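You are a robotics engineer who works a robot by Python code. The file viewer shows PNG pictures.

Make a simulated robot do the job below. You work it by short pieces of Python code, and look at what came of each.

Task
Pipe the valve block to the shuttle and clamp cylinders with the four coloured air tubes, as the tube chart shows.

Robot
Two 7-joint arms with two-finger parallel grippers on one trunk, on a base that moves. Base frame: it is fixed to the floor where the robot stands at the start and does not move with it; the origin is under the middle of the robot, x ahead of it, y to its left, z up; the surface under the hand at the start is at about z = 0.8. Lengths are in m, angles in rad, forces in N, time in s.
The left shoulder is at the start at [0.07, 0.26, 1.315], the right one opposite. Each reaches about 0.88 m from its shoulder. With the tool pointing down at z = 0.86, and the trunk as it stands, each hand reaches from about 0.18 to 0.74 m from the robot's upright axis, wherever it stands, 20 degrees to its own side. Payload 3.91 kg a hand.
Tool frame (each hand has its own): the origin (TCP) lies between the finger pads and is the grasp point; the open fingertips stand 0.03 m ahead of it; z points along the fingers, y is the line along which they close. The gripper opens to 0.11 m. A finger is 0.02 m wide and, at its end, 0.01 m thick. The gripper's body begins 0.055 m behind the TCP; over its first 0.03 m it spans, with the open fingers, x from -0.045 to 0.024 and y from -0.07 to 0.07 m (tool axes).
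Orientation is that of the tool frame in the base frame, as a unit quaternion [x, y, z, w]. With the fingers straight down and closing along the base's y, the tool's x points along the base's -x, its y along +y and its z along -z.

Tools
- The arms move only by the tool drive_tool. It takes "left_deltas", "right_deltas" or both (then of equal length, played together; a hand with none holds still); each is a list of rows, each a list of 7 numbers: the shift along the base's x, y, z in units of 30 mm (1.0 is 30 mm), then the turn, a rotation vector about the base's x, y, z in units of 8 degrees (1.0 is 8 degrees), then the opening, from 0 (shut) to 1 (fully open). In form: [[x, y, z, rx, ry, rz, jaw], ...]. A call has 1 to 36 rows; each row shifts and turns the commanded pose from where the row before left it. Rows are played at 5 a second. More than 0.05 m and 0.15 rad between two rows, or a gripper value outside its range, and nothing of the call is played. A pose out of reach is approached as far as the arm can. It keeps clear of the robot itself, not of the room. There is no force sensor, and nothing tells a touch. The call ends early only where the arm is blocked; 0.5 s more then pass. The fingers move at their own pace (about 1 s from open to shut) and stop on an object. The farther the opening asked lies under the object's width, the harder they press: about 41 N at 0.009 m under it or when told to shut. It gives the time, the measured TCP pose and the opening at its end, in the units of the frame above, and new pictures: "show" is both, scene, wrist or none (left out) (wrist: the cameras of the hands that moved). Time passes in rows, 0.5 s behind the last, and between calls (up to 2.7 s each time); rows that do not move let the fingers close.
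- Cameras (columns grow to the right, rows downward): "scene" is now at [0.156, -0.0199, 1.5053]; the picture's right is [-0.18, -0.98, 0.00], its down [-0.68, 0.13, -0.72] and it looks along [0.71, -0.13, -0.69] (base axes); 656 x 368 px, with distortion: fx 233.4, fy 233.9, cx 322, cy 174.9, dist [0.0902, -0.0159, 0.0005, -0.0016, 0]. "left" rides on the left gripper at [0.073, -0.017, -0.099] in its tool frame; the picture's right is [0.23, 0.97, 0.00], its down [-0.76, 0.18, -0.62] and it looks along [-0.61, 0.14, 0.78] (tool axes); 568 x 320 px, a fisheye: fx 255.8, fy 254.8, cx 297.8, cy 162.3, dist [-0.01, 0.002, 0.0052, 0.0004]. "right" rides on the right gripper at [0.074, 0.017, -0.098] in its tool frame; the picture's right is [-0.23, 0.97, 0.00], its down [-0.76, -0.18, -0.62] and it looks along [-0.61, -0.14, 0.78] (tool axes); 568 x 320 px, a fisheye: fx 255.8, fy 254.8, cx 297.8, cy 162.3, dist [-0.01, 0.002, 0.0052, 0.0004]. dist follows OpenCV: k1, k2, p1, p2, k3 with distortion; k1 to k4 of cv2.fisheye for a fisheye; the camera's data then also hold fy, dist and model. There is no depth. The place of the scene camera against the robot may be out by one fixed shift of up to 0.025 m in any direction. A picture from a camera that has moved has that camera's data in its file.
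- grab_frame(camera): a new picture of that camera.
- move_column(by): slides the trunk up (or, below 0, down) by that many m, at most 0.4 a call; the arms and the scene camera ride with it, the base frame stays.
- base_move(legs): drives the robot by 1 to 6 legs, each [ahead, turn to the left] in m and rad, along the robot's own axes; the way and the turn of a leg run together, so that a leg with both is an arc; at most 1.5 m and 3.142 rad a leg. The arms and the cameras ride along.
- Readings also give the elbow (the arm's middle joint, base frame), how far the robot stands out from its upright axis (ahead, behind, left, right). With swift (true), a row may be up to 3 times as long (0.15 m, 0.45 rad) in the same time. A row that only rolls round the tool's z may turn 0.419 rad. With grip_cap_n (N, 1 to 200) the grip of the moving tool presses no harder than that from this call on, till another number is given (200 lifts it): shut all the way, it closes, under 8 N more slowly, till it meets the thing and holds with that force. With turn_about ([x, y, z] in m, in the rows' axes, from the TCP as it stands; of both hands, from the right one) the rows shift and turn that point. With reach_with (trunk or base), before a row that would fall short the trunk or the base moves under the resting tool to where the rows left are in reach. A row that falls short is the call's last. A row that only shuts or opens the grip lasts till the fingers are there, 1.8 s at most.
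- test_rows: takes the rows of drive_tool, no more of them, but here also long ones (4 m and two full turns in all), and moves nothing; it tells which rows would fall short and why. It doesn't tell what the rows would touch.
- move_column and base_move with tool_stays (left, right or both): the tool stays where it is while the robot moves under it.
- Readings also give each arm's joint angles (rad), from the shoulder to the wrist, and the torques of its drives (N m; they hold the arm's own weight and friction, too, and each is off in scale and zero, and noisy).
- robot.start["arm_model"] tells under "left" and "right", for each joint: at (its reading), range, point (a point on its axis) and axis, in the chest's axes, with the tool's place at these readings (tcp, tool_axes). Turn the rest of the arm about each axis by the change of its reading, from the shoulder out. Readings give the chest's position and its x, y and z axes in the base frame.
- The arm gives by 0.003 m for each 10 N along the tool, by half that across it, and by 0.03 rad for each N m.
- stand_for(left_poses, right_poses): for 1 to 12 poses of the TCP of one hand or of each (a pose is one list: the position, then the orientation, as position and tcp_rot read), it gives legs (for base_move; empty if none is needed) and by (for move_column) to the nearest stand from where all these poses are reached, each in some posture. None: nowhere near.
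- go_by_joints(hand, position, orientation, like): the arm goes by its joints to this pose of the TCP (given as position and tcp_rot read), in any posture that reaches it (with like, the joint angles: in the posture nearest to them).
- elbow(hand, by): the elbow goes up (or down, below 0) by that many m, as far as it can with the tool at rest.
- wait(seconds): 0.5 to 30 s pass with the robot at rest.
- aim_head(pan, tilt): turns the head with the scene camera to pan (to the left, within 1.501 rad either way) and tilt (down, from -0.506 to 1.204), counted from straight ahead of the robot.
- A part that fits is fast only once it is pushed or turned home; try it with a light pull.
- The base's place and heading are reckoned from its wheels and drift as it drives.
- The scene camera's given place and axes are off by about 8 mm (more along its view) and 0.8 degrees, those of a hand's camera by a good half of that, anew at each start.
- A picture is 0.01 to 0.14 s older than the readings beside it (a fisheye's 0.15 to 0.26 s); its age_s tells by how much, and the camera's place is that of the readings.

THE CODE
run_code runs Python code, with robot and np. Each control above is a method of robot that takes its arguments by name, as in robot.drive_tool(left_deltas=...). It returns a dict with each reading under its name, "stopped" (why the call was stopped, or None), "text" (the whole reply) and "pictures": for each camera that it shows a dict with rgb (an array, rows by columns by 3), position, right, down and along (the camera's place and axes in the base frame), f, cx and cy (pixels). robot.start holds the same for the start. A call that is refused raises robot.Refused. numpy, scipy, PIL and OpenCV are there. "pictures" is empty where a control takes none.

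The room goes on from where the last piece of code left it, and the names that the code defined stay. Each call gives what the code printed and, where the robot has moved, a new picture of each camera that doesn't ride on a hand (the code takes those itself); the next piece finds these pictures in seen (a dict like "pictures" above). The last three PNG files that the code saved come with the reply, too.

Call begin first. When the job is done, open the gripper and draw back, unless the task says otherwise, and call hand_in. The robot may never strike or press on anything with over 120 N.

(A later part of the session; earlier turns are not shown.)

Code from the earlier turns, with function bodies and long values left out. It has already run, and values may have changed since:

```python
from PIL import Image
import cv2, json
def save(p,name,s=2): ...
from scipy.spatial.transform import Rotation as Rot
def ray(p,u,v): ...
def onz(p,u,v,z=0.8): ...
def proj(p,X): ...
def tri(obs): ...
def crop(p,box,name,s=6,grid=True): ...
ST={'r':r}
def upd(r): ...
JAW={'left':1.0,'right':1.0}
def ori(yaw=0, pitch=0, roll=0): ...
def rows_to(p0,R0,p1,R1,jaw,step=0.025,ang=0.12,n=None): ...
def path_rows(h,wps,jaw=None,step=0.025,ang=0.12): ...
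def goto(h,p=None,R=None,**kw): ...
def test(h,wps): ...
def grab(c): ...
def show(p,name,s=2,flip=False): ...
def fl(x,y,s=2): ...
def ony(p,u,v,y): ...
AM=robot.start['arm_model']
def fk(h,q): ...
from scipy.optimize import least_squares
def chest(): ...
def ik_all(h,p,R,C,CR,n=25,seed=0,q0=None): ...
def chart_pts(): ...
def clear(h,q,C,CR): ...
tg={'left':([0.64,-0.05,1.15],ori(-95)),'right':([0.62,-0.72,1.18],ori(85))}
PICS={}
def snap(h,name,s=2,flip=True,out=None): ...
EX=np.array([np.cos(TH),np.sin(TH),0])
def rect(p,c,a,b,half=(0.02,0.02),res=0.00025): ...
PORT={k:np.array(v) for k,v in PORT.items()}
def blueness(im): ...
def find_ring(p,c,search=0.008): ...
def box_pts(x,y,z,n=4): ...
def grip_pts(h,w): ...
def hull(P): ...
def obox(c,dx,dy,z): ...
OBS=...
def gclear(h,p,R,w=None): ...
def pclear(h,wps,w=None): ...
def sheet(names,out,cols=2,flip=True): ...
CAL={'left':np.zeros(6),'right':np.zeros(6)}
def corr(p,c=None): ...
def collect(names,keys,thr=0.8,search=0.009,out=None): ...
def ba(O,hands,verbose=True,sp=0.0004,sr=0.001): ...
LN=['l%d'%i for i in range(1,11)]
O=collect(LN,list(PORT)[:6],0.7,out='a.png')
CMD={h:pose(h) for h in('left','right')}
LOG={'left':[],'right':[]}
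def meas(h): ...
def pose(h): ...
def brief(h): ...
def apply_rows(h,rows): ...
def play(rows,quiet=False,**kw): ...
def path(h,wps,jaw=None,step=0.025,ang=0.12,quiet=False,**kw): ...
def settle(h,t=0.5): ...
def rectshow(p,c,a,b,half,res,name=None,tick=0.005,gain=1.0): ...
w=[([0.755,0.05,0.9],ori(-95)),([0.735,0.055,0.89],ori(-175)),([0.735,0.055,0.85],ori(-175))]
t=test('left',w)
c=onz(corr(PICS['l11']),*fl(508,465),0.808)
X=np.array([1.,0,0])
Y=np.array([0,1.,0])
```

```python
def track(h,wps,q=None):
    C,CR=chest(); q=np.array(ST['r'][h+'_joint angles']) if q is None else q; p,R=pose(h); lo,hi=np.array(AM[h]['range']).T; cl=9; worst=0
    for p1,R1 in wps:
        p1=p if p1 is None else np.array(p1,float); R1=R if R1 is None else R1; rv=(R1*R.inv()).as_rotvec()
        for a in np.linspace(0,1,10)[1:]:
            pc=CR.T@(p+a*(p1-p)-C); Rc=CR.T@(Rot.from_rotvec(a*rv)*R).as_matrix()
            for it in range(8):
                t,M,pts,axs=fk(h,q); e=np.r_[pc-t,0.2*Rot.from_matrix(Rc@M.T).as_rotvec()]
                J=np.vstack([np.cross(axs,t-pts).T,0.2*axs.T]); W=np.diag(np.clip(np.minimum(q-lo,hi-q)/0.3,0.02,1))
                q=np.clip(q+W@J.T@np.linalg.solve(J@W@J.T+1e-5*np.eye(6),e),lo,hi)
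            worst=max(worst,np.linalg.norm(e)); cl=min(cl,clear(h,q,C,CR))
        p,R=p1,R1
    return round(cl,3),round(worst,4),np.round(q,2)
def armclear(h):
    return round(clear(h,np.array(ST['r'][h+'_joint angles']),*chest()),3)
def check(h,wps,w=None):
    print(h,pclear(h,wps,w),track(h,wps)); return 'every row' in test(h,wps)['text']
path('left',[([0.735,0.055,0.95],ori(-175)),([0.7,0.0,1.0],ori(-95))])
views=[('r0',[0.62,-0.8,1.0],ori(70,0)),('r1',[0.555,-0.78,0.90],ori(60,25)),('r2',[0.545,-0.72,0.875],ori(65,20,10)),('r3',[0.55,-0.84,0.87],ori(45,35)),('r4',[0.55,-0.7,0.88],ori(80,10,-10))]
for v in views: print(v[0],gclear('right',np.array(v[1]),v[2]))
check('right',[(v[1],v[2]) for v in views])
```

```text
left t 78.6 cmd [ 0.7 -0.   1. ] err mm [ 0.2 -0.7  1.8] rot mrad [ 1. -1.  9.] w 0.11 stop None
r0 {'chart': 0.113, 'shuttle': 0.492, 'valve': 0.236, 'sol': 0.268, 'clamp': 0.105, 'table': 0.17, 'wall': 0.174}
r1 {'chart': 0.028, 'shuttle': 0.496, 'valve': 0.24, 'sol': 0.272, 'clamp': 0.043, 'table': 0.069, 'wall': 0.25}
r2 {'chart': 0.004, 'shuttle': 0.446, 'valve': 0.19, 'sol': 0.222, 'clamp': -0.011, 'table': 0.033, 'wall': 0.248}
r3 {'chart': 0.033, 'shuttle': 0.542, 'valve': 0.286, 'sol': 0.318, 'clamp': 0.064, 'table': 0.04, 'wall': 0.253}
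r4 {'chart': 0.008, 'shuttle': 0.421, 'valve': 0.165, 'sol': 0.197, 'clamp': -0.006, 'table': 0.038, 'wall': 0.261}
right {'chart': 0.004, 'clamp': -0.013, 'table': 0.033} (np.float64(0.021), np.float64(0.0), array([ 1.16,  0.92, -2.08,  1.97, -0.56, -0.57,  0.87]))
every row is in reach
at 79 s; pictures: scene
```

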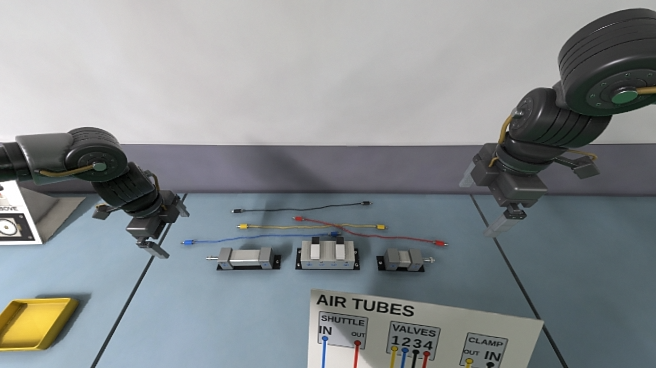

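```python
views=[('r0',[0.6,-0.78,1.0],ori(70,0)),('r1',[0.56,-0.78,0.90],ori(60,25)),('r2',[0.55,-0.84,0.87],ori(45,35)),('r3',[0.56,-0.76,0.92],ori(50,15))]
for v in views: print(v[0],gclear('right',np.array(v[1]),v[2]))
if check('right',[(v[1],v[2]) for v in views]):
    for n,p,R in views:
        goto('right',p,R,quiet=True); settle('right'); brief('right'); snap('right',n); print(armclear('right'))
    sheet([v[0] for v in views],'a.png')
```

```text
r0 {'chart': 0.091, 'shuttle': 0.474, 'valve': 0.22, 'sol': 0.25, 'clamp': 0.105, 'table': 0.17, 'wall': 0.196}
r1 {'chart': 0.027, 'shuttle': 0.496, 'valve': 0.24, 'sol': 0.272, 'clamp': 0.042, 'table': 0.069, 'wall': 0.245}
r2 {'chart': 0.033, 'shuttle': 0.542, 'valve': 0.286, 'sol': 0.318, 'clamp': 0.064, 'table': 0.04, 'wall': 0.253}
r3 {'chart': 0.027, 'shuttle': 0.46, 'valve': 0.204, 'sol': 0.236, 'clamp': 0.036, 'table': 0.088, 'wall': 0.244}
right {'chart': 0.018, 'clamp': 0.036, 'table': 0.04} (np.float64(0.049), np.float64(0.0), array([ 1.24,  1.1 , -2.02,  1.95, -0.64, -0.33,  1.27]))
every row is in reach
right t 81.4 cmd [ 0.6  -0.78  1.  ] err mm [ 0.7 -0.5 -0.7] rot mrad [ 3. -0.  6.] w 0.1102 stop None
0.128
right t 83.3 cmd [ 0.56 -0.78  0.9 ] err mm [-1.2  0.7 -1. ] rot mrad [1. 1. 2.] w 0.1102 stop None
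0.063
right t 85.1 cmd [ 0.55 -0.84  0.87] err mm [ 0.  -0.3 -0.9] rot mrad [-3.  3. -3.] w 0.1102 stop None
0.092
right t 87.0 cmd [ 0.56 -0.76  0.92] err mm [1.6 0.7 1.9] rot mrad [ 1.  3. -2.] w 0.1102 stop None
0.059
at 87 s; pictures: scene, a.png
```

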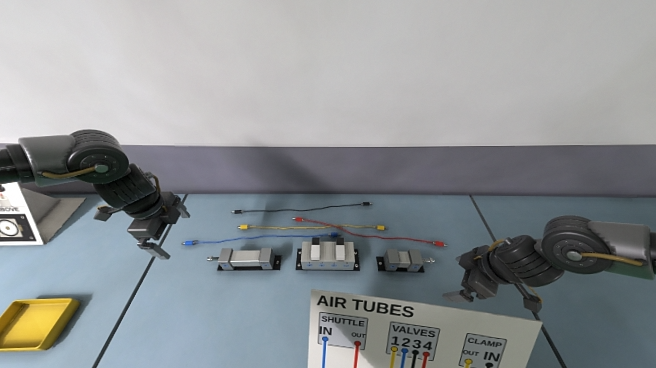

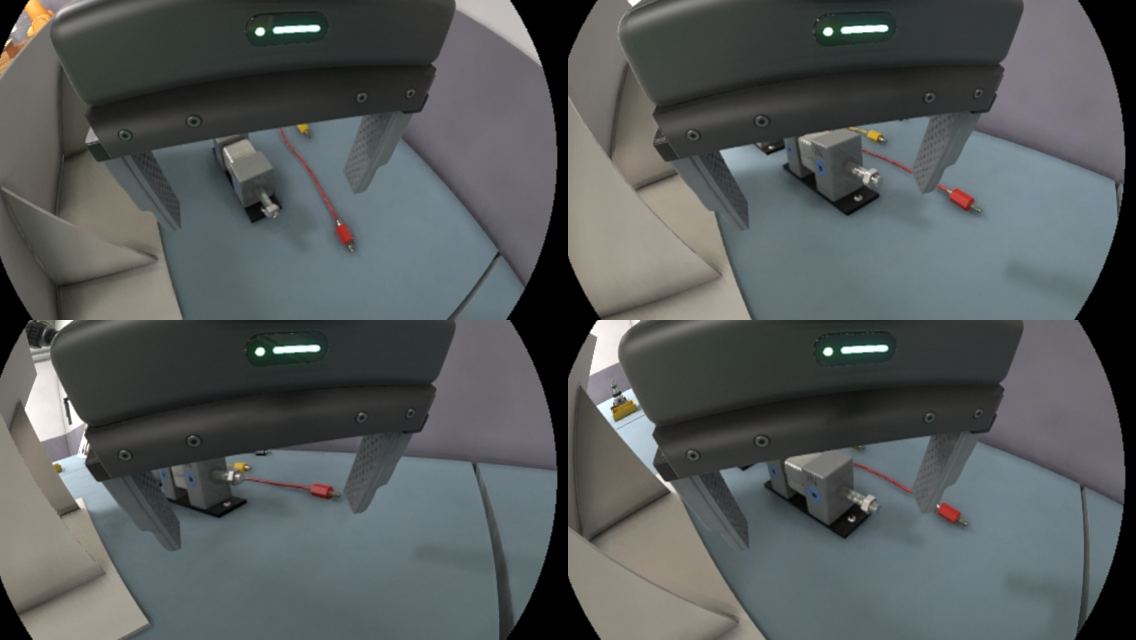

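```python
def f1(x,y): return (567-x,319-y)
show(PICS['r0'],'a.png',2,True); show(PICS['r3'],'b.png',2,True)
P=lambda n:corr(PICS[n])
print('gusset R foot',tri([(P('r0'),*f1(158,259)),(P('r1'),*f1(722-568,275)),(P('r2'),*f1(104,573-320)),(P('r3'),*f1(738-568,620-320))]))
print('foot BR',onz(P('r2'),*f1(149,624-320),0.802))
print('cIN',tri([(P('r0'),*f1(237,187)),(P('r1'),*f1(821-568,167)),(P('r2'),*f1(188,482-320)),(P('r3'),*f1(814-568,496-320))]))
print('cOUT',tri([(P('r1'),*f1(789-568,157)),(P('r2'),*f1(166,480-320)),(P('r3'),*f1(774-568,474-320))]))
print('rod',tri([(P('r0'),*f1(272,212)),(P('r1'),*f1(877-568,179)),(P('r2'),*f1(238,477-320)),(P('r3'),*f1(874-568,505-320))]))
print('red',tri([(P('r0'),*f1(345,235)),(P('r1'),*f1(962-568,199)),(P('r2'),*f1(322,491-320)),(P('r3'),*f1(949-568,513-320))]))
print('gusset R top',ony(P('r0'),*f1(3,188),-0.70))
```

```text
gusset R foot (array([ 0.4843, -0.7049,  0.7999]), [0.0009, 0.0005, 0.0001, 0.0014])
foot BR [ 0.4807 -0.7911  0.802 ]
cIN (array([ 0.6141, -0.6835,  0.8352]), [0.0024, 0.0021, 0.0019, 0.0012])
cOUT (array([ 0.6226, -0.6115,  0.8257]), [0.0038, 0.0036, 0.002])
rod (array([ 0.6328, -0.7388,  0.837 ]), [0.0016, 0.0009, 0.0014, 0.0005])
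red (array([ 0.6983, -0.7996,  0.8023]), [0.0026, 0.0015, 0.001, 0.0019])
gusset R top [ 0.431  -0.7     0.9989]
at 87 s; pictures: a.png, b.png
```

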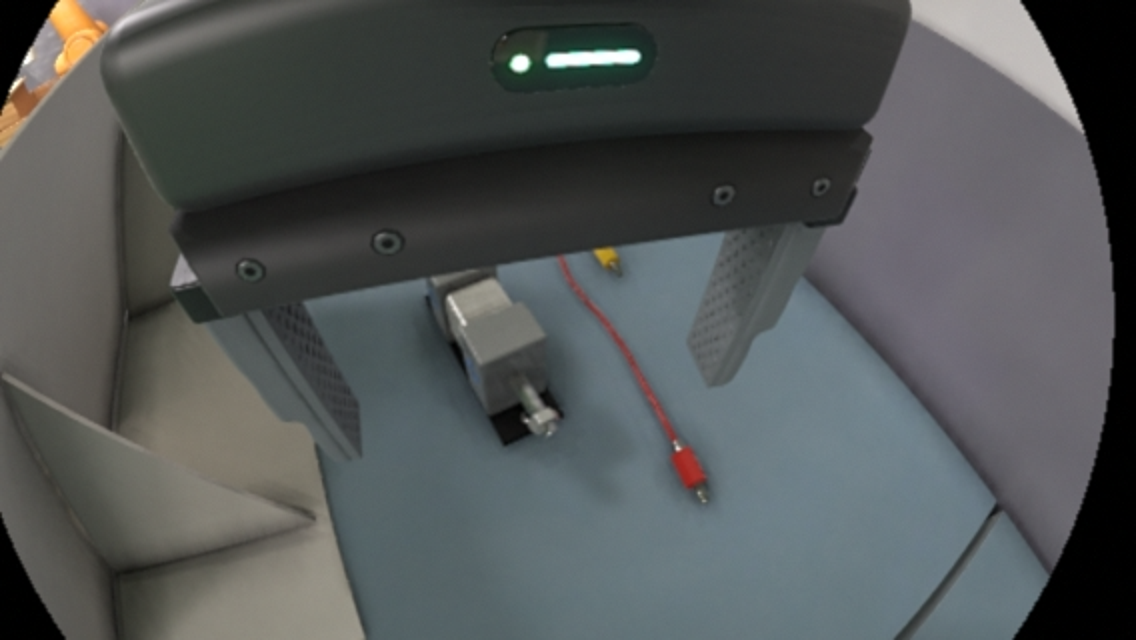

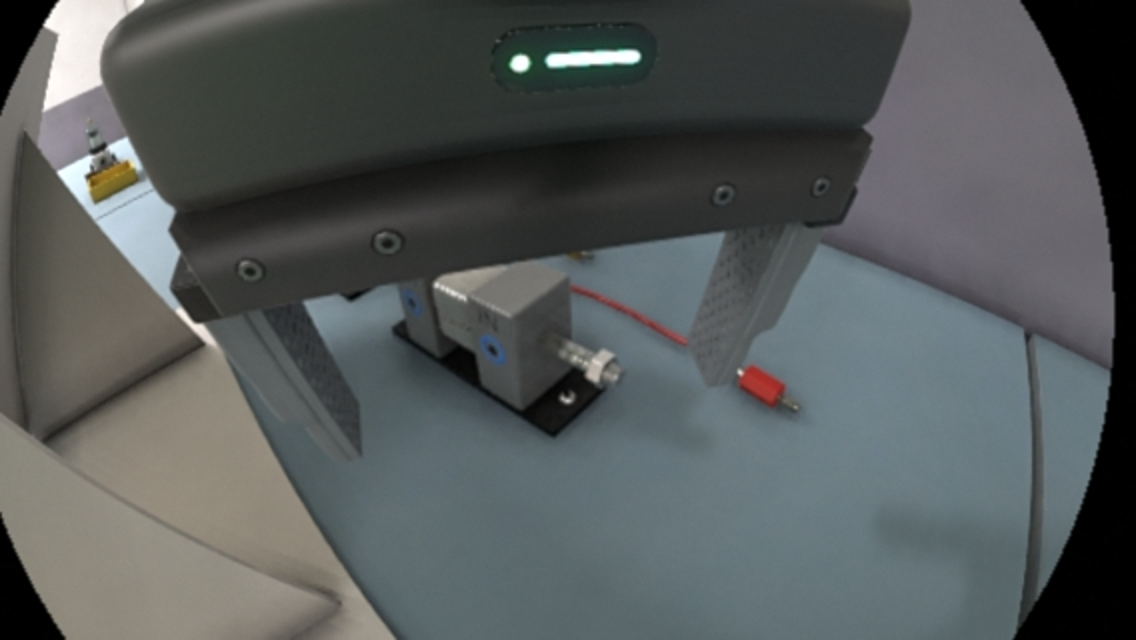

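```python
CH=np.array([[0.348,-0.341,0.8],[0.499,-0.364,1.062],[0.43,-0.783,1.063],[0.279,-0.76,0.8]])
def thick(P,t=0.003): 
    return hull([np.array(p)+t*np.array(d) for p in P for d in [(1,0,0),(-1,0,0),(0,1,0),(0,-1,0),(0,0,1),(0,0,-1)]])
OBS['chart']=thick(CH); OBS['gusL']=thick([[0.526,-0.452,0.8],[0.46,-0.442,1.01],[0.335,-0.422,0.8]]); OBS['gusR']=thick([[0.487,-0.705,0.8],[0.425,-0.695,1.01],[0.293,-0.675,0.8]])
PORT['cIN']=np.array([0.614,-0.684,0.841]); PORT['cOUT']=np.array([0.619,-0.62,0.841]); PORT['v3']=PORT['v2']*2-PORT['v1']; PORT['v4']=PORT['v2']*3-2*PORT['v1']
OBS.update({'shuttle':obox(PORT['sIN'],(0,.045),(-.142,.06),(.7,.866)),'valve':obox(PORT['v1'],(0,.085),(-.142,.025),(.7,.87)),'sol':obox(PORT['v1'],(0,.09),(-.11,-.005),(.7,.895)),'clamp':obox(PORT['cOUT'],(0,.05),(-.125,.018),(.7,.87))})
# nominal mounts
def mount(h,names):
    ts=[];Rs=[]
    for n in names:
        p=PICS[n]; M=np.stack([p['right'],p['down'],p['along']],1); Rs.append(M); ts.append(p['position'])
    return ts,Rs
MNT={}
for h in('left','right'):
    r=ST['r']; p=grab(h); tp,tR=meas(h)
    MNT[h]=(tR.inv().apply(p['position']-tp), tR.inv()*Rot.from_matrix(np.stack([p['right'],p['down'],p['along']],1))); print(h,MNT[h][0],MNT[h][1].as_matrix().T)
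def vcam(h,p,R):
    q=dict(PICS['l1' if h=='left' else 'r0']); q['position']=p+R.apply(MNT[h][0]); q['right'],q['down'],q['along']=(R*MNT[h][1]).as_matrix().T
    return corr(q)
MASK={}
def mk(vis,holes):
    m=np.zeros((640,1136),np.uint8); cv2.fillPoly(m,[np.array(vis,np.int32)],1)
    for hh in holes: cv2.fillPoly(m,[np.array(hh,np.int32)],0)
    return cv2.distanceTransform(np.pad(m,1),cv2.DIST_L2,3)[1:-1,1:-1][::-2,::-2]/2
MASK['right']=mk([(10,320),(170,325),(300,308),(725,235),(860,228),(900,120),(1090,120),(1110,350),(1030,639),(70,639)],[[(195,320),(300,300),(364,400),(364,462),(333,464)],[(725,230),(827,225),(782,320),(725,390),(688,345)]])
MASK['left']=mk([(10,200),(215,212),(340,228),(780,302),(900,335),(950,200),(1105,200),(1115,350),(1030,639),(70,639),(0,500)],[[(230,212),(340,220),(384,342),(360,388),(335,385),(280,315)],[(780,298),(882,335),(795,430),(735,470),(712,465),(716,410)]])
def visible(h,cam,X):
    uv=proj(cam,X)[0]
    if not(0<=uv[0]<567 and 0<=uv[1]<319): return 0
    return MASK[h][int(uv[1]),int(uv[0])]
def vq(h,p,R,k):
    cam=vcam(h,p,R); d=PORT[k]-cam['position']; L=np.linalg.norm(d)
    if visible(h,cam,PORT[k])<0.012/L*255: return 0
    return max(0,d@EX/L)/L
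def search(h,keys,yawr,n=3000,seed=0,xr=(0.52,0.62),yr=(-0.8,-0.4),m=0.02):
    rng=np.random.default_rng(seed); out=[]
    for i in range(n):
        a=(rng.uniform(*yawr),rng.uniform(-15,40),rng.uniform(-25,25)); R=ori(*a); p=np.array([rng.uniform(*xr),rng.uniform(*yr),rng.uniform(0.85,0.95)])
        s=[vq(h,p,R,k) for k in keys]
        if min(s)<=0: continue
        if min(gclear(h,p,R).values())<m: continue
        out.append((min(s),p,a))
    out.sort(key=lambda o:-o[0]); return out
for keys in (['cIN'],['cOUT','cIN'],['v3','v4'],['v4','cOUT']):
    o=search('right',keys,(15,100),5000); print(keys)
    for s,p,a in o[:5]: print('  ',round(s,2),np.round(p,3),np.round(a))
```

```text
left [ 0.0717 -0.0161 -0.1004] [[ 0.2268  0.9739  0.0006]
 [-0.7624  0.1779 -0.6222]
 [-0.6061  0.1406  0.7829]]
right [ 0.0741  0.0188 -0.0966] [[-0.2251  0.9743 -0.0009]
 [-0.7615 -0.1765 -0.6237]
 [-0.6078 -0.1397  0.7817]]
['cIN']
   4.03 [ 0.581 -0.621  0.93 ] [53. 40.  8.]
   3.89 [ 0.528 -0.592  0.882] [73.  9. 15.]
   3.58 [ 0.601 -0.639  0.917] [63. 30. -7.]
   3.5 [ 0.601 -0.603  0.935] [30. 32. 11.]
   3.49 [ 0.606 -0.642  0.912] [ 44.  13. -18.]
['cOUT', 'cIN']
   3.33 [ 0.528 -0.592  0.882] [73.  9. 15.]
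   3.27 [ 0.601 -0.603  0.935] [30. 32. 11.]
   3.11 [ 0.606 -0.642  0.912] [ 44.  13. -18.]
   2.99 [ 0.581 -0.621  0.93 ] [53. 40.  8.]
   2.97 [ 0.596 -0.602  0.92 ] [ 49.  12. -11.]
['v3', 'v4']
   2.78 [ 0.591 -0.517  0.878] [30. 20.  8.]
   2.61 [ 0.588 -0.507  0.881] [28. 20. 21.]
   2.32 [ 0.609 -0.512  0.918] [33. 33. 10.]
   1.95 [ 0.604 -0.523  0.944] [31. 36. 16.]
   1.95 [ 0.613 -0.515  0.919] [41.  8. -6.]
['v4', 'cOUT']
   3.49 [ 0.591 -0.517  0.878] [30. 20.  8.]
   3.3 [ 0.588 -0.507  0.881] [28. 20. 21.]
   3.07 [ 0.593 -0.506  0.877] [44. 20. 12.]
   2.93 [ 0.609 -0.512  0.918] [33. 33. 10.]
   2.42 [ 0.604 -0.523  0.944] [31. 36. 16.]
at 87 s; pictures: none, as the robot has not moved
```

```python
for i in range(3):
    g=robot.grab_frame(camera='right'); print(list(g.keys()) if i==0 else '',g['pictures']['right']['position'],g['pictures']['right']['along'],g.get('right_position'),g.get('time'))
for i in range(3):
    r=upd(robot.wait(seconds=0.5)); g=robot.grab_frame(camera='right'); p=g['pictures']['right']; tp,tR=meas('right')
    C,CR=chest(); t,M,_,_=fk('right',r['right_joint angles'])
    print(r['right_position'],r['right_tcp_rot'],r['chest position'],p['position'],tR.inv().apply(p['position']-tp),CR@t+C)
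for h in ('left','right'):
    for (c,m) in LOG[h]: print(h,np.round((m[0]-c[0])*1000,1))
for n in LN+['l11','l12','r0','r1','r2','r3']:
    p=PICS[n]; M=Rot.from_matrix(np.stack([p['right'],p['down'],p['along']],1)); print(n,Rot.from_quat(p['quat']).inv().apply(p['position']-p['tcp']))
```

```text
['stopped', 'text', 'taken', 'pictures'] [ 0.4853 -0.8211  0.9962] [ 0.6135  0.5141 -0.5994] None None
 [ 0.4853 -0.8211  0.9962] [ 0.6135  0.5141 -0.5994] None None
 [ 0.4853 -0.8211  0.9962] [ 0.6135  0.5141 -0.5994] None None
[0.5616, -0.7593, 0.9219] [-0.418, 0.899, 0.056, 0.117] [0.197, -0.3631, 1.3966] [ 0.4853 -0.8211  0.9962] [ 0.0741  0.0188 -0.0966] [ 0.5611 -0.7598  0.9219]
[0.5615, -0.7594, 0.9219] [-0.418, 0.899, 0.056, 0.117] [0.1969, -0.3633, 1.3966] [ 0.4852 -0.8212  0.9962] [ 0.0741  0.0188 -0.0966] [ 0.561  -0.7599  0.9218]
[0.5615, -0.7595, 0.9219] [-0.418, 0.899, 0.056, 0.117] [0.1969, -0.3634, 1.3966] [ 0.4852 -0.8213  0.9961] [ 0.0741  0.0188 -0.0965] [ 0.561  -0.76    0.9218]
left [ 0.4  0.3 -0.2]
left [-0.8  0.7  0.8]
left [ 0.2 -0.7  1.8]
right [ 0.6 -0.3 -0.7]
right [-1.   0.6 -1.1]
right [ 0.3 -0.2 -0.8]
right [1.3 0.2 2.1]
l1 [ 0.0728 -0.0173 -0.1002]
l2 [ 0.0719 -0.0186 -0.0998]
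l3 [ 0.0729 -0.0183 -0.0983]
l4 [ 0.0711 -0.018  -0.0996]
l5 [ 0.0723 -0.0193 -0.0981]
l6 [ 0.0737 -0.02   -0.0993]
l7 [ 0.0728 -0.0189 -0.0997]
l8 [ 0.0738 -0.0182 -0.0984]
l9 [ 0.0738 -0.018  -0.0992]
l10 [ 0.0723 -0.019  -0.1018]
l11 [ 0.0706 -0.0172 -0.0986]
l12 [ 0.0723 -0.0145 -0.101 ]
r0 [ 0.0724  0.0171 -0.097 ]
r1 [ 0.0732  0.0184 -0.0979]
r2 [ 0.0733  0.0172 -0.0988]
r3 [ 0.0721  0.018  -0.098 ]
at 88 s; pictures: scene
```

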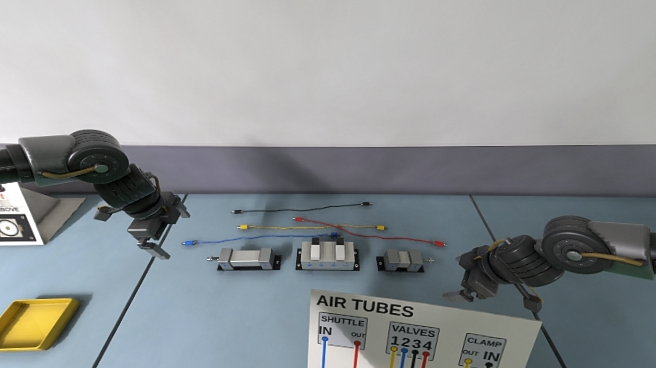

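```python
MNT['left']=(np.array([0.073,-0.017,-0.099]),MNT['left'][1]); MNT['right']=(np.array([0.074,0.017,-0.098]),MNT['right'][1])
def pic_tcp(p):
    h=p['cam']; R=Rot.from_matrix(np.stack([p['right'],p['down'],p['along']],1))*MNT[h][1].inv()
    return p['position']-R.apply(MNT[h][0]),R
for n in ['l11','l12','r0','r1','r2','r3']: print(n,np.round((pic_tcp(PICS[n])[0]-PICS[n]['tcp'])*1000,1))
from scipy.optimize import minimize
def refine(h,keys,p,a,m=0.03,n=600,seed=0):
    rng=np.random.default_rng(seed)
    def sc(p,a):
        R=ori(*a); s=min(vq(h,p,R,k) for k in keys)
        if s<=0: return -9
        return s-200*max(0,m-min(gclear(h,p,R).values()))
    p=np.array(p);a=np.array(a,float);b=sc(p,a)
    for i in range(n):
        p2=p+rng.normal(0,.005,3); a2=a+rng.normal(0,3,3); a2[0]=np.clip(a2[0],25,100) if h=='right' else np.clip(a2[0],-100,-15); a2[2]=np.clip(a2[2],-20,20); s=sc(p2,a2)
        if s>b: p,a,b=p2,a2,s
    return round(b,2),np.round(p,3),np.round(a)
VS=[refine('right',['cOUT','cIN'],[0.606,-0.642,0.912],[44,13,-18]),refine('right',['cOUT'],[0.596,-0.602,0.92],[49,12,-11]),refine('right',['v3','v4','cOUT'],[0.591,-0.517,0.878],[30,20,8]),refine('right',['v3','v4'],[0.609,-0.512,0.918],[33,33,10])]
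for v in VS: print(v,gclear('right',v[1],ori(*v[2])))
```

```text
l11 [-0.3 -2.5 -0.2]
l12 [-0.5 -2.5  1.9]
r0 [ 0.9  1.  -1.2]
r1 [-0.7  1.1  0. ]
r2 [-0.1  0.1  0.8]
r3 [0.4 2.1 0.5]
(np.float64(3.0), array([ 0.604, -0.639,  0.912]), array([ 42.,   7., -20.])) {'chart': 0.03, 'shuttle': 0.297, 'valve': 0.072, 'sol': 0.078, 'clamp': 0.031, 'table': 0.06, 'wall': 0.224, 'gusL': 0.123, 'gusR': 0.046}
(np.float64(3.42), array([ 0.635, -0.591,  0.915]), array([ 37.,  17., -19.])) {'chart': 0.032, 'shuttle': 0.256, 'valve': 0.03, 'sol': 0.054, 'clamp': 0.032, 'table': 0.064, 'wall': 0.2, 'gusL': 0.103, 'gusR': 0.086}
(np.float64(3.43), array([ 0.614, -0.493,  0.872]), array([28., 14., -3.])) {'chart': 0.031, 'shuttle': 0.175, 'valve': 0.03, 'sol': 0.03, 'clamp': 0.044, 'table': 0.037, 'wall': 0.226, 'gusL': 0.034, 'gusR': 0.144}
(np.float64(3.37), array([ 0.613, -0.495,  0.875]), array([27., 16.,  1.])) {'chart': 0.031, 'shuttle': 0.182, 'valve': 0.031, 'sol': 0.031, 'clamp': 0.04, 'table': 0.042, 'wall': 0.226, 'gusL': 0.04, 'gusR': 0.134}
at 88 s; pictures: none, as the robot has not moved
```

```python
def snap(h,name,s=2,flip=True,out=None):
    p=grab(h); p['cam']=h; p['tcp']=CMD[h][0].copy(); p['cmdR']=CMD[h][1]; p['read']=meas(h); p['q']=ST['r'].get(h+'_joint angles'); p['raw']=(p['position'].copy(),)
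    tp,tR=pic_tcp(p); R=Rot.from_quat([tR.as_quat(),p['read'][1].as_quat()]).mean(); t=0.6*p['tcp']+0.2*tp+0.2*p['read'][0]
    p['T']=(t,R); p['position']=t+R.apply(MNT[h][0]); p['right'],p['down'],p['along']=(R*MNT[h][1]).as_matrix().T
    p['dbg']=np.r_[tp-p['tcp'],p['read'][0]-p['tcp'],(tR*p['cmdR'].inv()).as_rotvec(),(p['read'][1]*p['cmdR'].inv()).as_rotvec()]*1000
    PICS[name]=p
    if out: show(p,out,s,flip)
    return p
def look(h,n,p,R,out=None,**kw):
    goto(h,p,R,quiet=True,**kw); settle(h); q=snap(h,n,out=out); print(n,np.round(q['dbg'],1),'arm',armclear(h),ST['r'][h+'_width']); return q
views=[('r4',[0.6,-0.70,0.95],ori(45,8,-12)),('r5',[0.604,-0.639,0.912],ori(42,7,-20)),('r6',[0.635,-0.591,0.915],ori(37,17,-19)),('r7',[0.62,-0.51,0.93],ori(30,14,-3)),('r8',[0.612,-0.495,0.88],ori(28,14,-3))]
print(check('right',[(v[1],v[2]) for v in views]))
```

```text
right {'chart': 0.019, 'valve': 0.01, 'sol': 0.016, 'clamp': 0.023, 'table': 0.045, 'gusL': 0.036, 'gusR': 0.028} (np.float64(0.028), np.float64(0.0), array([ 1.14,  0.3 , -1.94,  1.75, -0.99, -0.71,  2.34]))
every row is in reach
True
at 88 s; pictures: scene
```

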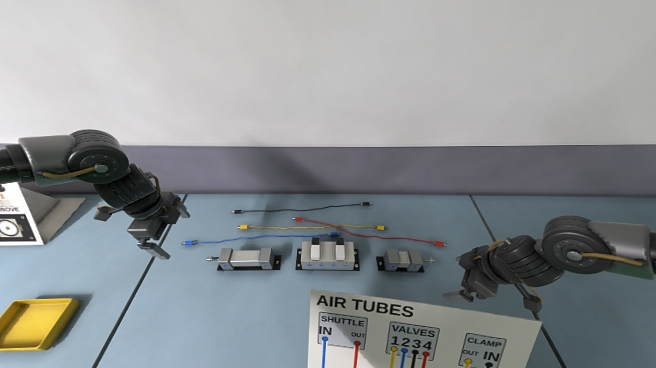

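```python
for n,p,R in views[:3]: look('right',n,p,R,step=0.015)
sheet(['r4','r5','r6'],'a.png')
```

```text
r4 [-0.3  2.1  0.3 -0.3  1.2 -0.4 -1.2 -0.3  1.1 -1.2  1.6  0.2] arm 0.069 0.1102
r5 [ 0.5  2.   1.1  1.3  0.6  1.6 -1.4  1.4 -3.5 -1.7  1.5 -3.4] arm 0.029 0.1102
r6 [ 1.   0.3  2.9  1.1 -0.3  2.2 -0.7  0.4 -5.4 -0.1 -2.  -0.8] arm 0.035 0.1102
at 95 s; pictures: scene, a.png
```

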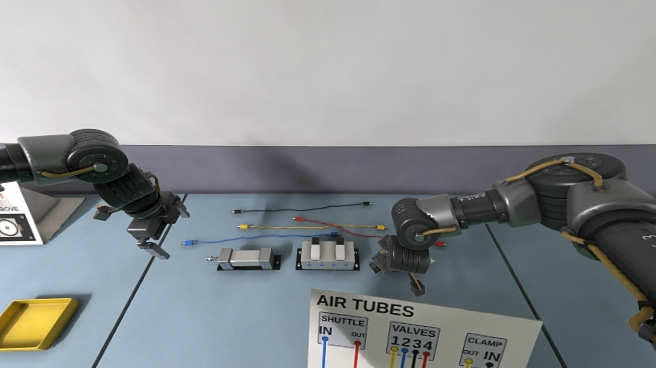

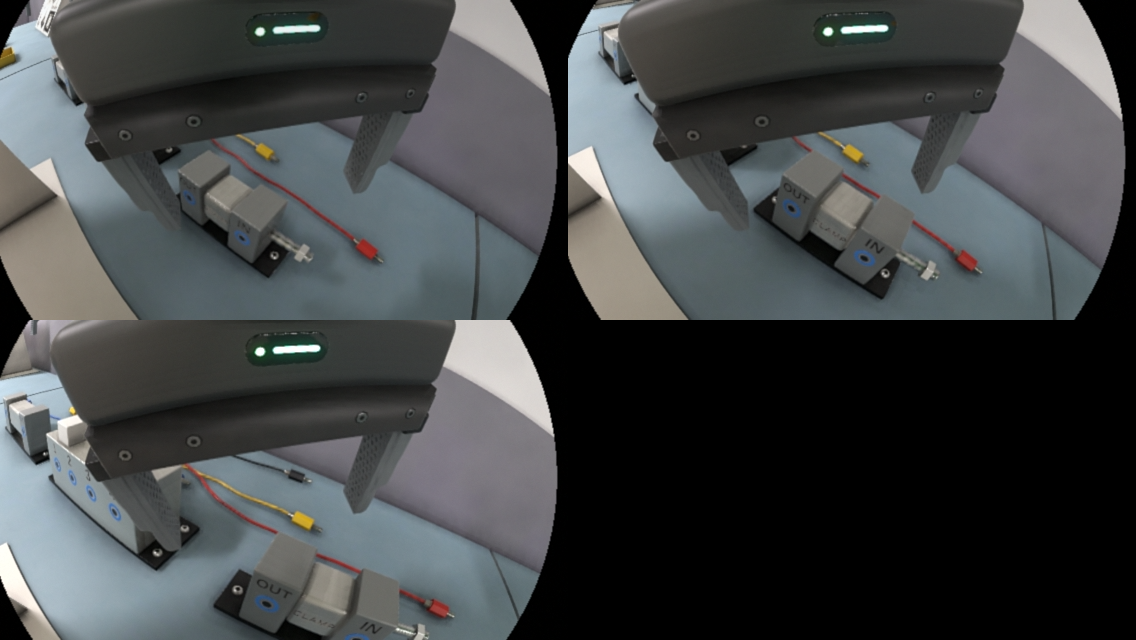

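```python
views=[('r7',[0.615,-0.53,0.93],ori(30,14,-8)),('r8',[0.61,-0.50,0.885],ori(28,14,-3))]
if check('right',[(v[1],v[2]) for v in views]):
    for n,p,R in views: look('right',n,p,R,step=0.015)
    sheet(['r7','r8'],'a.png')
RN=['r%d'%i for i in range(9)]
O=collect(LN+RN,list(PORT),0.7,search=0.011,out='b.png'); ba(O,['left','right'],sp=0.001,sr=0.002)
```

```text
right {'chart': 0.015, 'valve': 0.012, 'sol': 0.02, 'clamp': 0.022, 'gusL': 0.039} (np.float64(0.029), np.float64(0.0), array([ 1.16,  0.31, -1.95,  1.79, -1.  , -0.71,  2.37]))
every row is in reach
r7 [-0.1  0.3 -1.2  0.4  0.5 -0.4 -1.9  1.7 -5.  -3.4  1.8 -2.7] arm 0.044 0.1102
r8 [ 0.2 -0.1  0.9 -0.8 -1.5 -0.4 -2.8  1.3 -2.  -1.   0.7  2.2] arm 0.03 0.1102
left [-0.      0.0034 -0.0048 -0.0083  0.0008 -0.0049] [0.0013 0.0017 0.0012 0.0039 0.0037 0.0037]
right [-0.003   0.0058 -0.0099  0.0006 -0.001  -0.0032] [0.0023 0.0021 0.0021 0.0063 0.0049 0.0043]
cIN [ 0.6176 -0.6843  0.8414] [0.0017 0.0023 0.0019]
cOUT [ 0.6225 -0.6166  0.8413] [0.0017 0.0021 0.002 ]
sIN [ 0.6597 -0.0997  0.8414] [0.0013 0.0015 0.0019]
sOUT [ 0.6507 -0.2238  0.8416] [0.0017 0.0012 0.002 ]
v1 [ 0.6408 -0.3597  0.8414] [0.0017 0.0017 0.0019]
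v2 [ 0.6379 -0.3975  0.8413] [0.0017 0.0018 0.002 ]
v3 [ 0.6353 -0.4355  0.8413] [0.0017 0.0018 0.002 ]
v4 [ 0.6326 -0.4733  0.8413] [0.0016 0.0019 0.0021]
rms px 0.06118062368789744
[[-0.3  0.3  0.  -0.3 -0.3  0. ]
 [-0.7  0.2  1.  -0.1  0.3  0.3]
 [ 1.4 -0.9 -0.7  0.7  0.2 -0.1]
 [ 0.2  0.6 -0.3 -0.5 -0.2 -0.3]
 [ 0.4 -1.4  0.5 -0.1  0.7 -1.6]
 [-0.1  0.  -0.2  0.6  0.   1. ]
 [ 0.   0.7 -0.1 -0.4  0.1  0.4]
 [ 0.3 -0.  -0.2  0.   0.3 -0. ]
 [-0.7  0.4  0.2 -0.4 -0.5  0. ]
 [-0.4  0.  -0.3  0.  -0.6 -0.2]
 [ 0.1  0.  -0.  -0.   0.1  0. ]
 [-0.  -0.5 -0.   0.5 -0.  -0.2]
 [-0.6  0.3  0.  -0.3 -0.6  0.1]
 [ 0.9  0.1 -0.  -0.   0.7  0.3]
 [ 0.2  0.1  0.1 -0.1  0.2 -0.1]
 [-0.3 -0.  -0.2  0.  -0.3  0.4]
 [ 0.  -0.1 -0.3  0.2  0.2 -0.6]
 [-0.5  0.4  0.1 -0.3 -0.3 -0.1]] ['l1', 'l10', 'l2', 'l3', 'l4', 'l5', 'l6', 'l7', 'l8', 'l9', 'r1', 'r2', 'r3', 'r4', 'r5', 'r6', 'r7', 'r8']
at 99 s; pictures: scene, a.png, b.png
```

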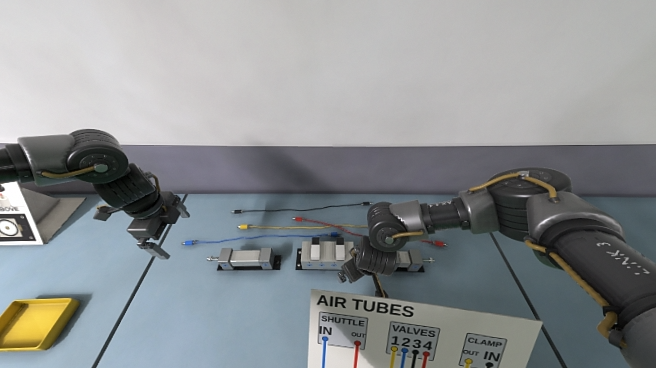

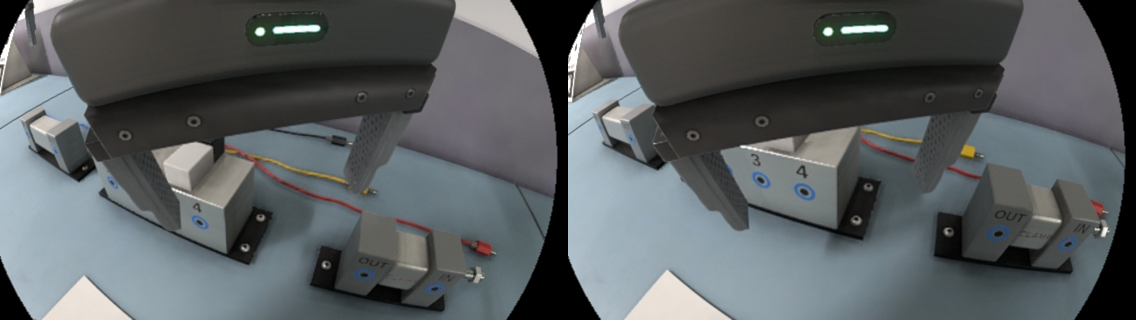

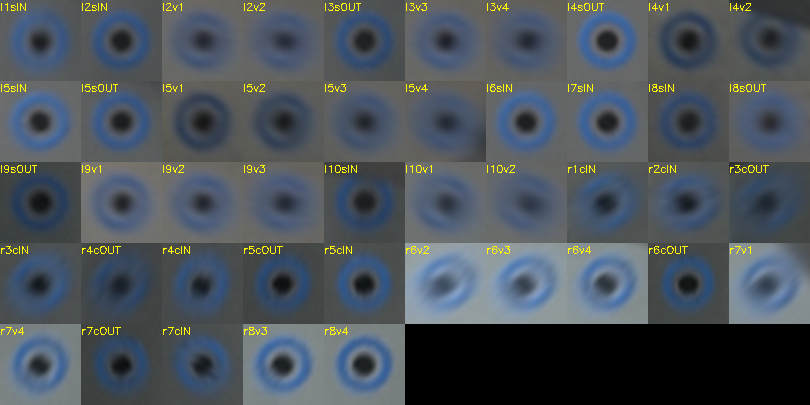

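```python
TH=np.arctan2(PORT['cIN'][0]-PORT['sIN'][0],PORT['sIN'][1]-PORT['cIN'][1]); print(np.degrees(TH)); EX=np.array([np.cos(TH),np.sin(TH),0]); EY=np.array([-np.sin(TH),np.cos(TH),0]); YAW=np.degrees(TH)
for k in PORT: d=PORT[k]-PORT['v1']; print(k,np.round(np.array([d@EX,d@EY,d[2]])*1000,1))
w=[([0.62,-0.51,0.94],ori(30,10,-3)),([0.68,-0.6,1.0],ori(60,0)),([0.70,-0.78,0.93],ori(80,0))]
if check('right',w): path('right',w,step=0.02)
def tcam(h,c=None):
    return vcam(h,np.zeros(3),Rot.identity())
def mark(p,cam,pts,box,s=8,flip=True):
    im=cv2.resize(p['rgb'][box[1]:box[3],box[0]:box[2]],None,fx=s,fy=s,interpolation=cv2.INTER_CUBIC)
    for uv in proj(cam,pts): cv2.circle(im,(int(round((uv[0]-box[0]+.5)*s)),int(round((uv[1]-box[1]+.5)*s))),3,(255,0,0),-1)
    return im[::-1,::-1] if flip else im
tiles=[]
for h,n in(('left','l12'),('right','r1')):
    cam=tcam(h); row=[]
    for sg in(1,-1):
        pts=np.array([[x,sg*y,z] for x in(-.01,.01) for y in (0.055,) for z in(0.03,0.02,0.01,0)]+[[.01,sg*.065,.03]])
        c=proj(cam,[0,sg*.055,.02])[0].astype(int); row.append(mark(PICS[n],cam,pts,(c[0]-35,c[1]-28,c[0]+35,c[1]+28)))
    tiles.append(np.hstack(row))
Image.fromarray(np.vstack(tiles)).save('a.png')
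```

```text
-4.120097136691468
sIN [  0.2 260.7   0. ]
sOUT [  0.1 136.3   0.2]
v1 [0. 0. 0.]
v2 [ -0.2 -37.9  -0.1]
v3 [ -0.  -76.   -0.1]
v4 [  -0.  -113.9   -0.1]
cOUT [   0.2 -257.5   -0.1]
cIN [   0.2 -325.4   -0. ]
right {'chart': 0.015, 'valve': 0.028, 'sol': 0.022, 'clamp': 0.03, 'gusL': 0.039} (np.float64(0.033), np.float64(0.0), array([ 1.43,  0.69, -2.1 ,  1.39, -0.94, -0.01,  0.83]))
every row is in reach
right t 103.2 cmd [ 0.7  -0.78  0.93] err mm [ 0.6 -0.9  0.4] rot mrad [ 2.  1. -2.] w 0.1102 stop None
at 103 s; pictures: scene, a.png
```

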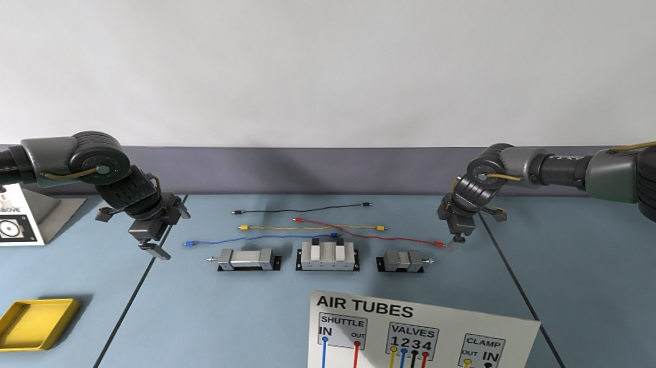

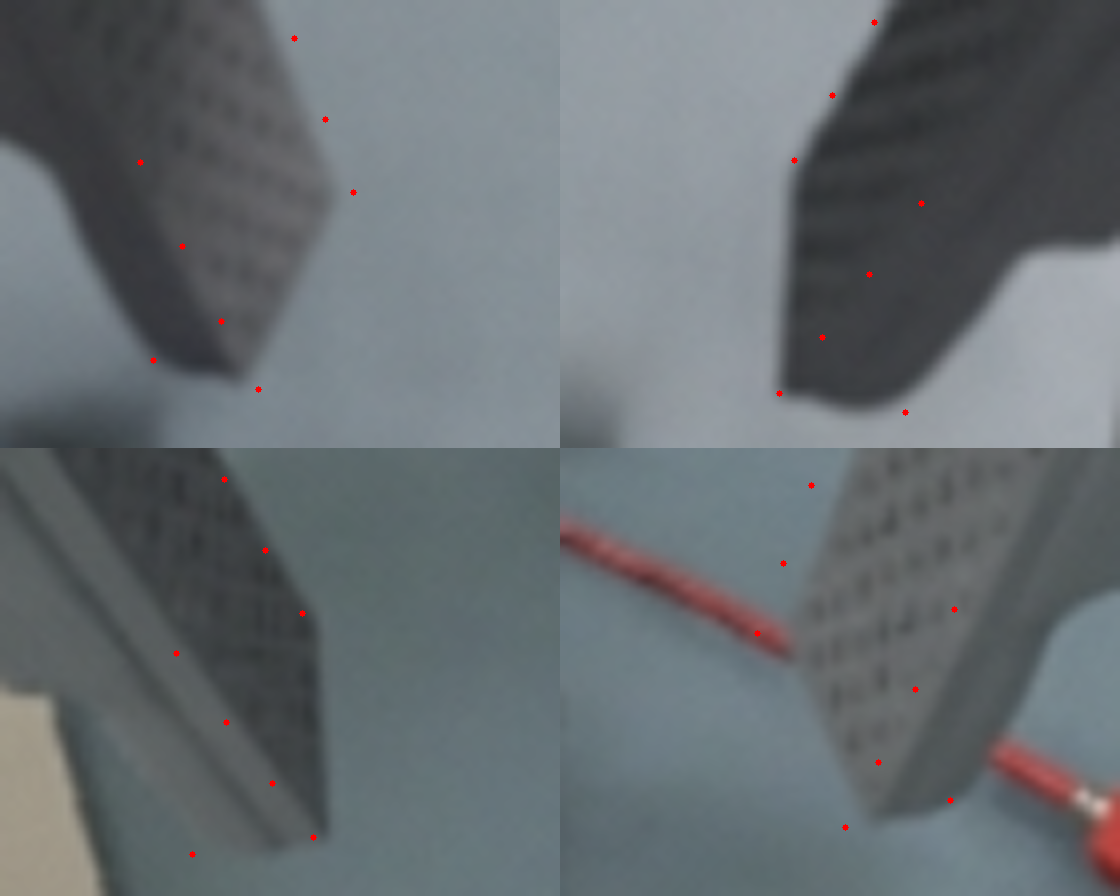

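```python
FING=[]
for h,meas_ in(('left',{1:[(242,381),(335,193)],-1:[(223,394),(234,175)]}),('right',{1:[(330,390),(319,172)],-1:[(313,377),(232,202)]})):
    cam=tcam(h)
    for sg in(1,-1):
        c=proj(cam,[0,sg*.055,.02])[0].astype(int)
        for sx,(x,y) in zip((1,-1),meas_[sg]): FING.append((h,sx,sg,np.array([c[0]-35+(559-x+.5)/8-.5,c[1]-28+(447-y+.5)/8-.5])))
w=[([0.705,-0.79,0.86],ori(80,0)),([0.70,-0.80,0.9],ori(80,0)),([0.69,-0.81,0.9],ori(175,0)),([0.69,-0.81,0.86],ori(175,0))]
if check('right',w):
    look('right','r9',*w[0]); path('right',w[1:3],quiet=True); look('right','r10',*w[3])
    sheet(['r9','r10'],'a.png')
    c=onz(corr(PICS['r9']),*proj(corr(PICS['r9']),[0.70,-0.80,0.808])[0],0.808)
    Image.fromarray(np.vstack([rectshow(corr(PICS[n]),c,-Y,-X,(0.045,0.022),0.0001) for n in('r9','r10')])).save('b.png')
```

```text
right {'clamp': 0.014, 'table': 0.03} (np.float64(0.178), np.float64(0.0), array([ 1.39,  0.57, -2.47,  1.22, -0.57,  0.15, -0.77]))
every row is in reach
r9 [ 1.5 -0.3  0.9  1.7 -1.1  0.3  0.7  1.  -4.5  2.8 -0.2 -2.4] arm 0.178 0.1102
r10 [ 1.3  0.1  1.2  0.  -0.4  1.2  1.8  1.2 -1.2  0.1  2.  -0.8] arm 0.179 0.1102
at 110 s; pictures: scene, a.png, b.png
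```

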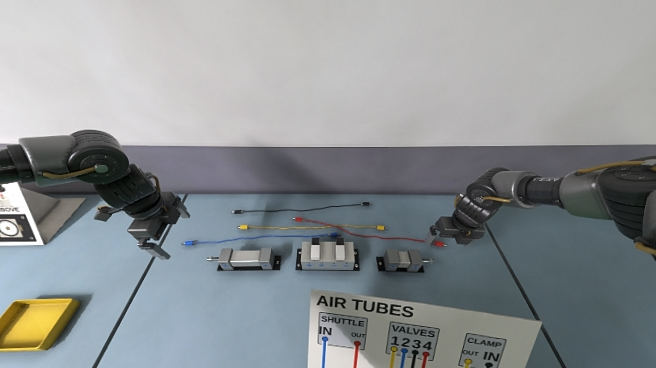

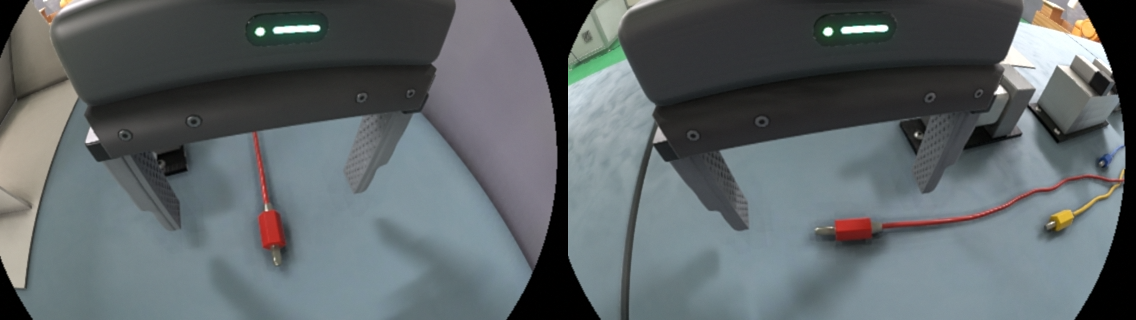

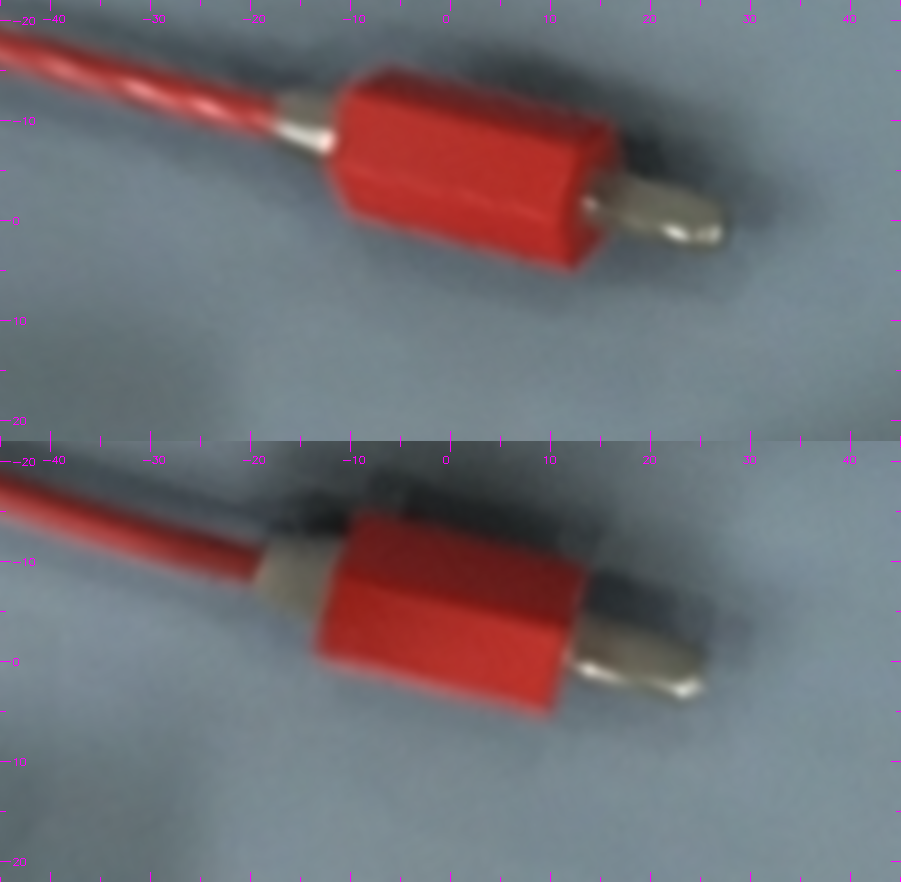

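```python
from scipy import ndimage as ndi
def colr(im,col):
    im=im.astype(float); R,G,B=im[...,0],im[...,1],im[...,2]; S=R+G+B+30
    return {'red':(R-G)/S,'blue':(B-R)/S,'yellow':((R+G)/2-B)/S,'black':-S/300}[col]
def blob(p,c,col,half=0.025):
    # centroid of sleeve in a view-aligned patch
    d=c-p['position']; d/=np.linalg.norm(d); a=np.cross(d,[0.3,0.2,1.]); a/=np.linalg.norm(a); b=np.cross(d,a); res=0.0003
    im,us,vs=rect(p,c,a,b,(half,half),res); v=colr(im,col); bg=np.median(v); hi=np.percentile(v,96); m=v>(bg+hi)/2
    k=np.hypot(*np.meshgrid(np.arange(-10,11),np.arange(-10,11)))<=10; m=ndi.binary_opening(ndi.binary_fill_holes(ndi.binary_closing(m,k)),k)
    lab,n=ndi.label(m)
    if n==0: return None
    i=1+np.argmax(ndi.sum(m,lab,range(1,n+1))); y,x=ndi.center_of_mass(lab==i)
    return proj(p,c+a*(us[0]+x*res)+b*(vs[0]+y*res))[0]
PTS={'blueL':np.array([0.7622,0.0494,0.808]),'redR':np.array([0.705,-0.801,0.808])}
O2=[(n,'blueL',blob(corr(PICS[n]),PTS['blueL'],'blue'),1) for n in('l11','l12','l8','l9')]+[(n,'redR',blob(corr(PICS[n]),PTS['redR'],'red'),1) for n in('r0','r1','r2','r4','r5','r9','r10')]
def ba(O,hands=['left','right'],verbose=True,sr=0.002):
    keys=sorted({o[1] for o in O}); names=sorted({o[0] for o in O}); nh=6*len(hands); nk=3*len(keys); ALL={**PORT,**PTS}
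    sp=np.array([0.0007 if 'T' in PICS[n] else 0.0012 for n in names])[:,None]
    base={h:{**PICS['l1' if h=='left' else 'r0'],'position':MNT[h][0],**dict(zip(('right','down','along'),MNT[h][1].as_matrix().T))} for h in hands}
    def f(x):
        res=[]; g=x[-3:]; x=x[:-3]
        cams={n:corr(PICS[n],x[6*hands.index(PICS[n]['cam']):][:6]+x[nh+nk+6*i:][:6]) for i,n in enumerate(names)}
        for n,k,uv,s in O: res+=list((proj(cams[n],x[nh+3*keys.index(k):][:3])[0]-uv)/(0.2 if k in PORT else 0.5))
        for h,sx,sg,uv in FING: res+=list((proj(corr(base[h],x[6*hands.index(h):][:6]),[sx*(0.01+g[0]),sg*(0.055+g[1]),0.03+g[2]])[0]-uv)/0.6)
        res+=list(g/np.array([0.0005,0.0003,0.0007]))
        for i in range(len(hands)): res+=list(x[6*i:6*i+3]/0.004)+list(x[6*i+3:6*i+6]/0.008)
        e=x[nh+nk:].reshape(-1,6); res+=list((e[:,:3]/sp).ravel())+list((e[:,3:]/sr).ravel())
        return np.array(res)
    x0=np.r_[np.concatenate([CAL[h] for h in hands]),np.concatenate([ALL[k] for k in keys]),np.zeros(6*len(names)+3)]
    s=least_squares(f,x0,x_scale=0.001,loss='soft_l1',f_scale=2); x=s.x; sd=np.sqrt(np.diag(np.linalg.inv(s.jac.T@s.jac)))
    for i,h in enumerate(hands): CAL[h]=x[6*i:6*i+6]; print(h,CAL[h],sd[6*i:6*i+6])
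    for i,k in enumerate(keys): (PORT if k in PORT else PTS)[k]=x[nh+3*i:][:3]; print(k,x[nh+3*i:][:3],sd[nh+3*i:][:3])
    r=s.fun[:2*len(O)].reshape(-1,2); print('rms',np.sqrt((r**2).mean()),'g',x[-3:],'fing',np.round(s.fun[2*len(O):][:16],1))
    e=x[nh+nk:-3].reshape(-1,6)
    for i,n in enumerate(names): PICS[n]['e']=e[i]
    if verbose:
        for o,ee in zip(O,r):
            if np.abs(ee).max()>2: print(o[0],o[1],ee)
        for n,ee in zip(names,e): print(n,np.round(ee*1000,1))
O=collect(LN+RN,list(PORT),0.7,search=0.006); ba(O+O2)
```

```text
left [-0.0007  0.0036 -0.0032 -0.0072  0.001  -0.0063] [0.0006 0.0006 0.0008 0.0033 0.003  0.0021]
right [-0.0005  0.0059 -0.0093 -0.0012 -0.0036 -0.0052] [0.0006 0.0008 0.0009 0.0039 0.0032 0.0023]
blueL [0.7621 0.0506 0.8073] [0.0009 0.0008 0.0012]
cIN [ 0.6179 -0.6821  0.8411] [0.0006 0.0004 0.0009]
cOUT [ 0.6226 -0.6144  0.8411] [0.0006 0.0004 0.0009]
redR [ 0.7036 -0.8011  0.8073] [0.0005 0.0005 0.001 ]
sIN [ 0.659  -0.101   0.8414] [0.0009 0.0005 0.0009]
sOUT [ 0.6499 -0.2242  0.8416] [0.0011 0.0006 0.001 ]
v1 [ 0.6405 -0.359   0.8414] [0.0008 0.0007 0.0009]
v2 [ 0.6377 -0.3964  0.8414] [0.0008 0.0007 0.001 ]
v3 [ 0.6351 -0.4342  0.8415] [0.0008 0.0007 0.001 ]
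v4 [ 0.6324 -0.4717  0.8415] [0.0008 0.0006 0.0011]
rms 0.2263714777598051 g [-0.0006  0.0003 -0.0002] fing [-0.1 -0.3  0.2 -0.5  0.3  0.3 -0.3  0.9 -0.1 -0.1 -0.1 -1.   0.3 -0.2
  1.   1.4]
l1 [-0.8  0.2  0.1 -0.1 -0.5  0. ]
l10 [-1.2 -0.   0.7  0.  -0.   1. ]
l11 [ 0.4 -0.3 -0.1  0.1  0.2  0. ]
l12 [-0.7  0.3  0.1 -0.1 -0.3 -0.1]
l2 [ 1.  -1.2 -1.   0.7 -0.1  0.4]
l3 [ 0.3  0.5 -0.5 -0.3 -0.2 -0.2]
l4 [ 1.3 -1.6  0.2 -1.   1.1 -2.5]
l5 [ 0.5 -0.2 -0.3  0.8  0.9  1.2]
l6 [ 0.2  0.9 -0.3 -0.4  0.2  0.3]
l7 [ 0.4  0.4 -0.3 -0.1  0.2  0.1]
l8 [-1.1  0.3  0.6 -0.2 -0.8  0.5]
l9 [-0.6 -0.4 -0.1  0.6 -0.9 -0.4]
r0 [-0.5 -0.4 -0.3  0.4 -0.5 -0. ]
r1 [-0.4 -0.1 -0.3  0.1 -0.4 -0.1]
r10 [-0.4  0.2  0.  -0.3 -0.5 -0.2]
r2 [-0.2 -1.   0.1  0.7 -0.2 -0.4]
r3 [-0.9  0.3 -0.  -0.2 -0.5 -0.1]
r4 [ 0.8  0.3  0.1 -0.5  1.1  1. ]
r5 [ 0.2  0.4  0.2 -0.9  0.6 -0.1]
r6 [-0.3  0.1 -0.4 -0.2 -0.2  0.9]
r7 [ 0.  -0.4  0.   0.5  0.3 -0.3]
r8 [-0.6  0.2 -0.2 -0.1 -1.6 -0. ]
r9 [-0.  -0.2 -0.1  0.3 -0.1 -0. ]
at 110 s; pictures: none, as the robot has not moved
```

```python
w=[([0.70,-0.8,0.95],ori(160,0)),([0.76,-0.62,0.96],ori(86,0)),([0.77,-0.5,0.95],ori(86,0)),([0.76,-0.42,0.96],ori(86,0))]
if check('right',w):
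    path('right',w[:1],quiet=True)
    for n,ww,o in zip(('r11','r12','r13'),w[1:],'abc'): look('right',n,*ww,out=o+'.png')
```

```text
right {'sol': 0.025, 'clamp': 0.027, 'table': 0.03} (np.float64(0.184), np.float64(0.0), array([ 1.33, -0.11, -1.81,  0.89, -1.26, -0.06,  1.01]))
every row is in reach
r11 [-0.4  2.6  0.3 -0.4  1.3  1.3 -4.7  2.8 -0.2 -4.1  4.4  0.5] arm 0.208 0.1102
r12 [-0.5  0.5  0.7  1.2  0.1  0.8 -2.2  3.   0.6 -4.1  4.4  0.5] arm 0.196 0.1102
r13 [ 0.7 -0.3  0.7  0.1 -0.1  0.8 -3.2  1.8 -0.3 -4.1  4.4  0.5] arm 0.195 0.1102
at 118 s; pictures: scene, a.png, b.png, c.png
```

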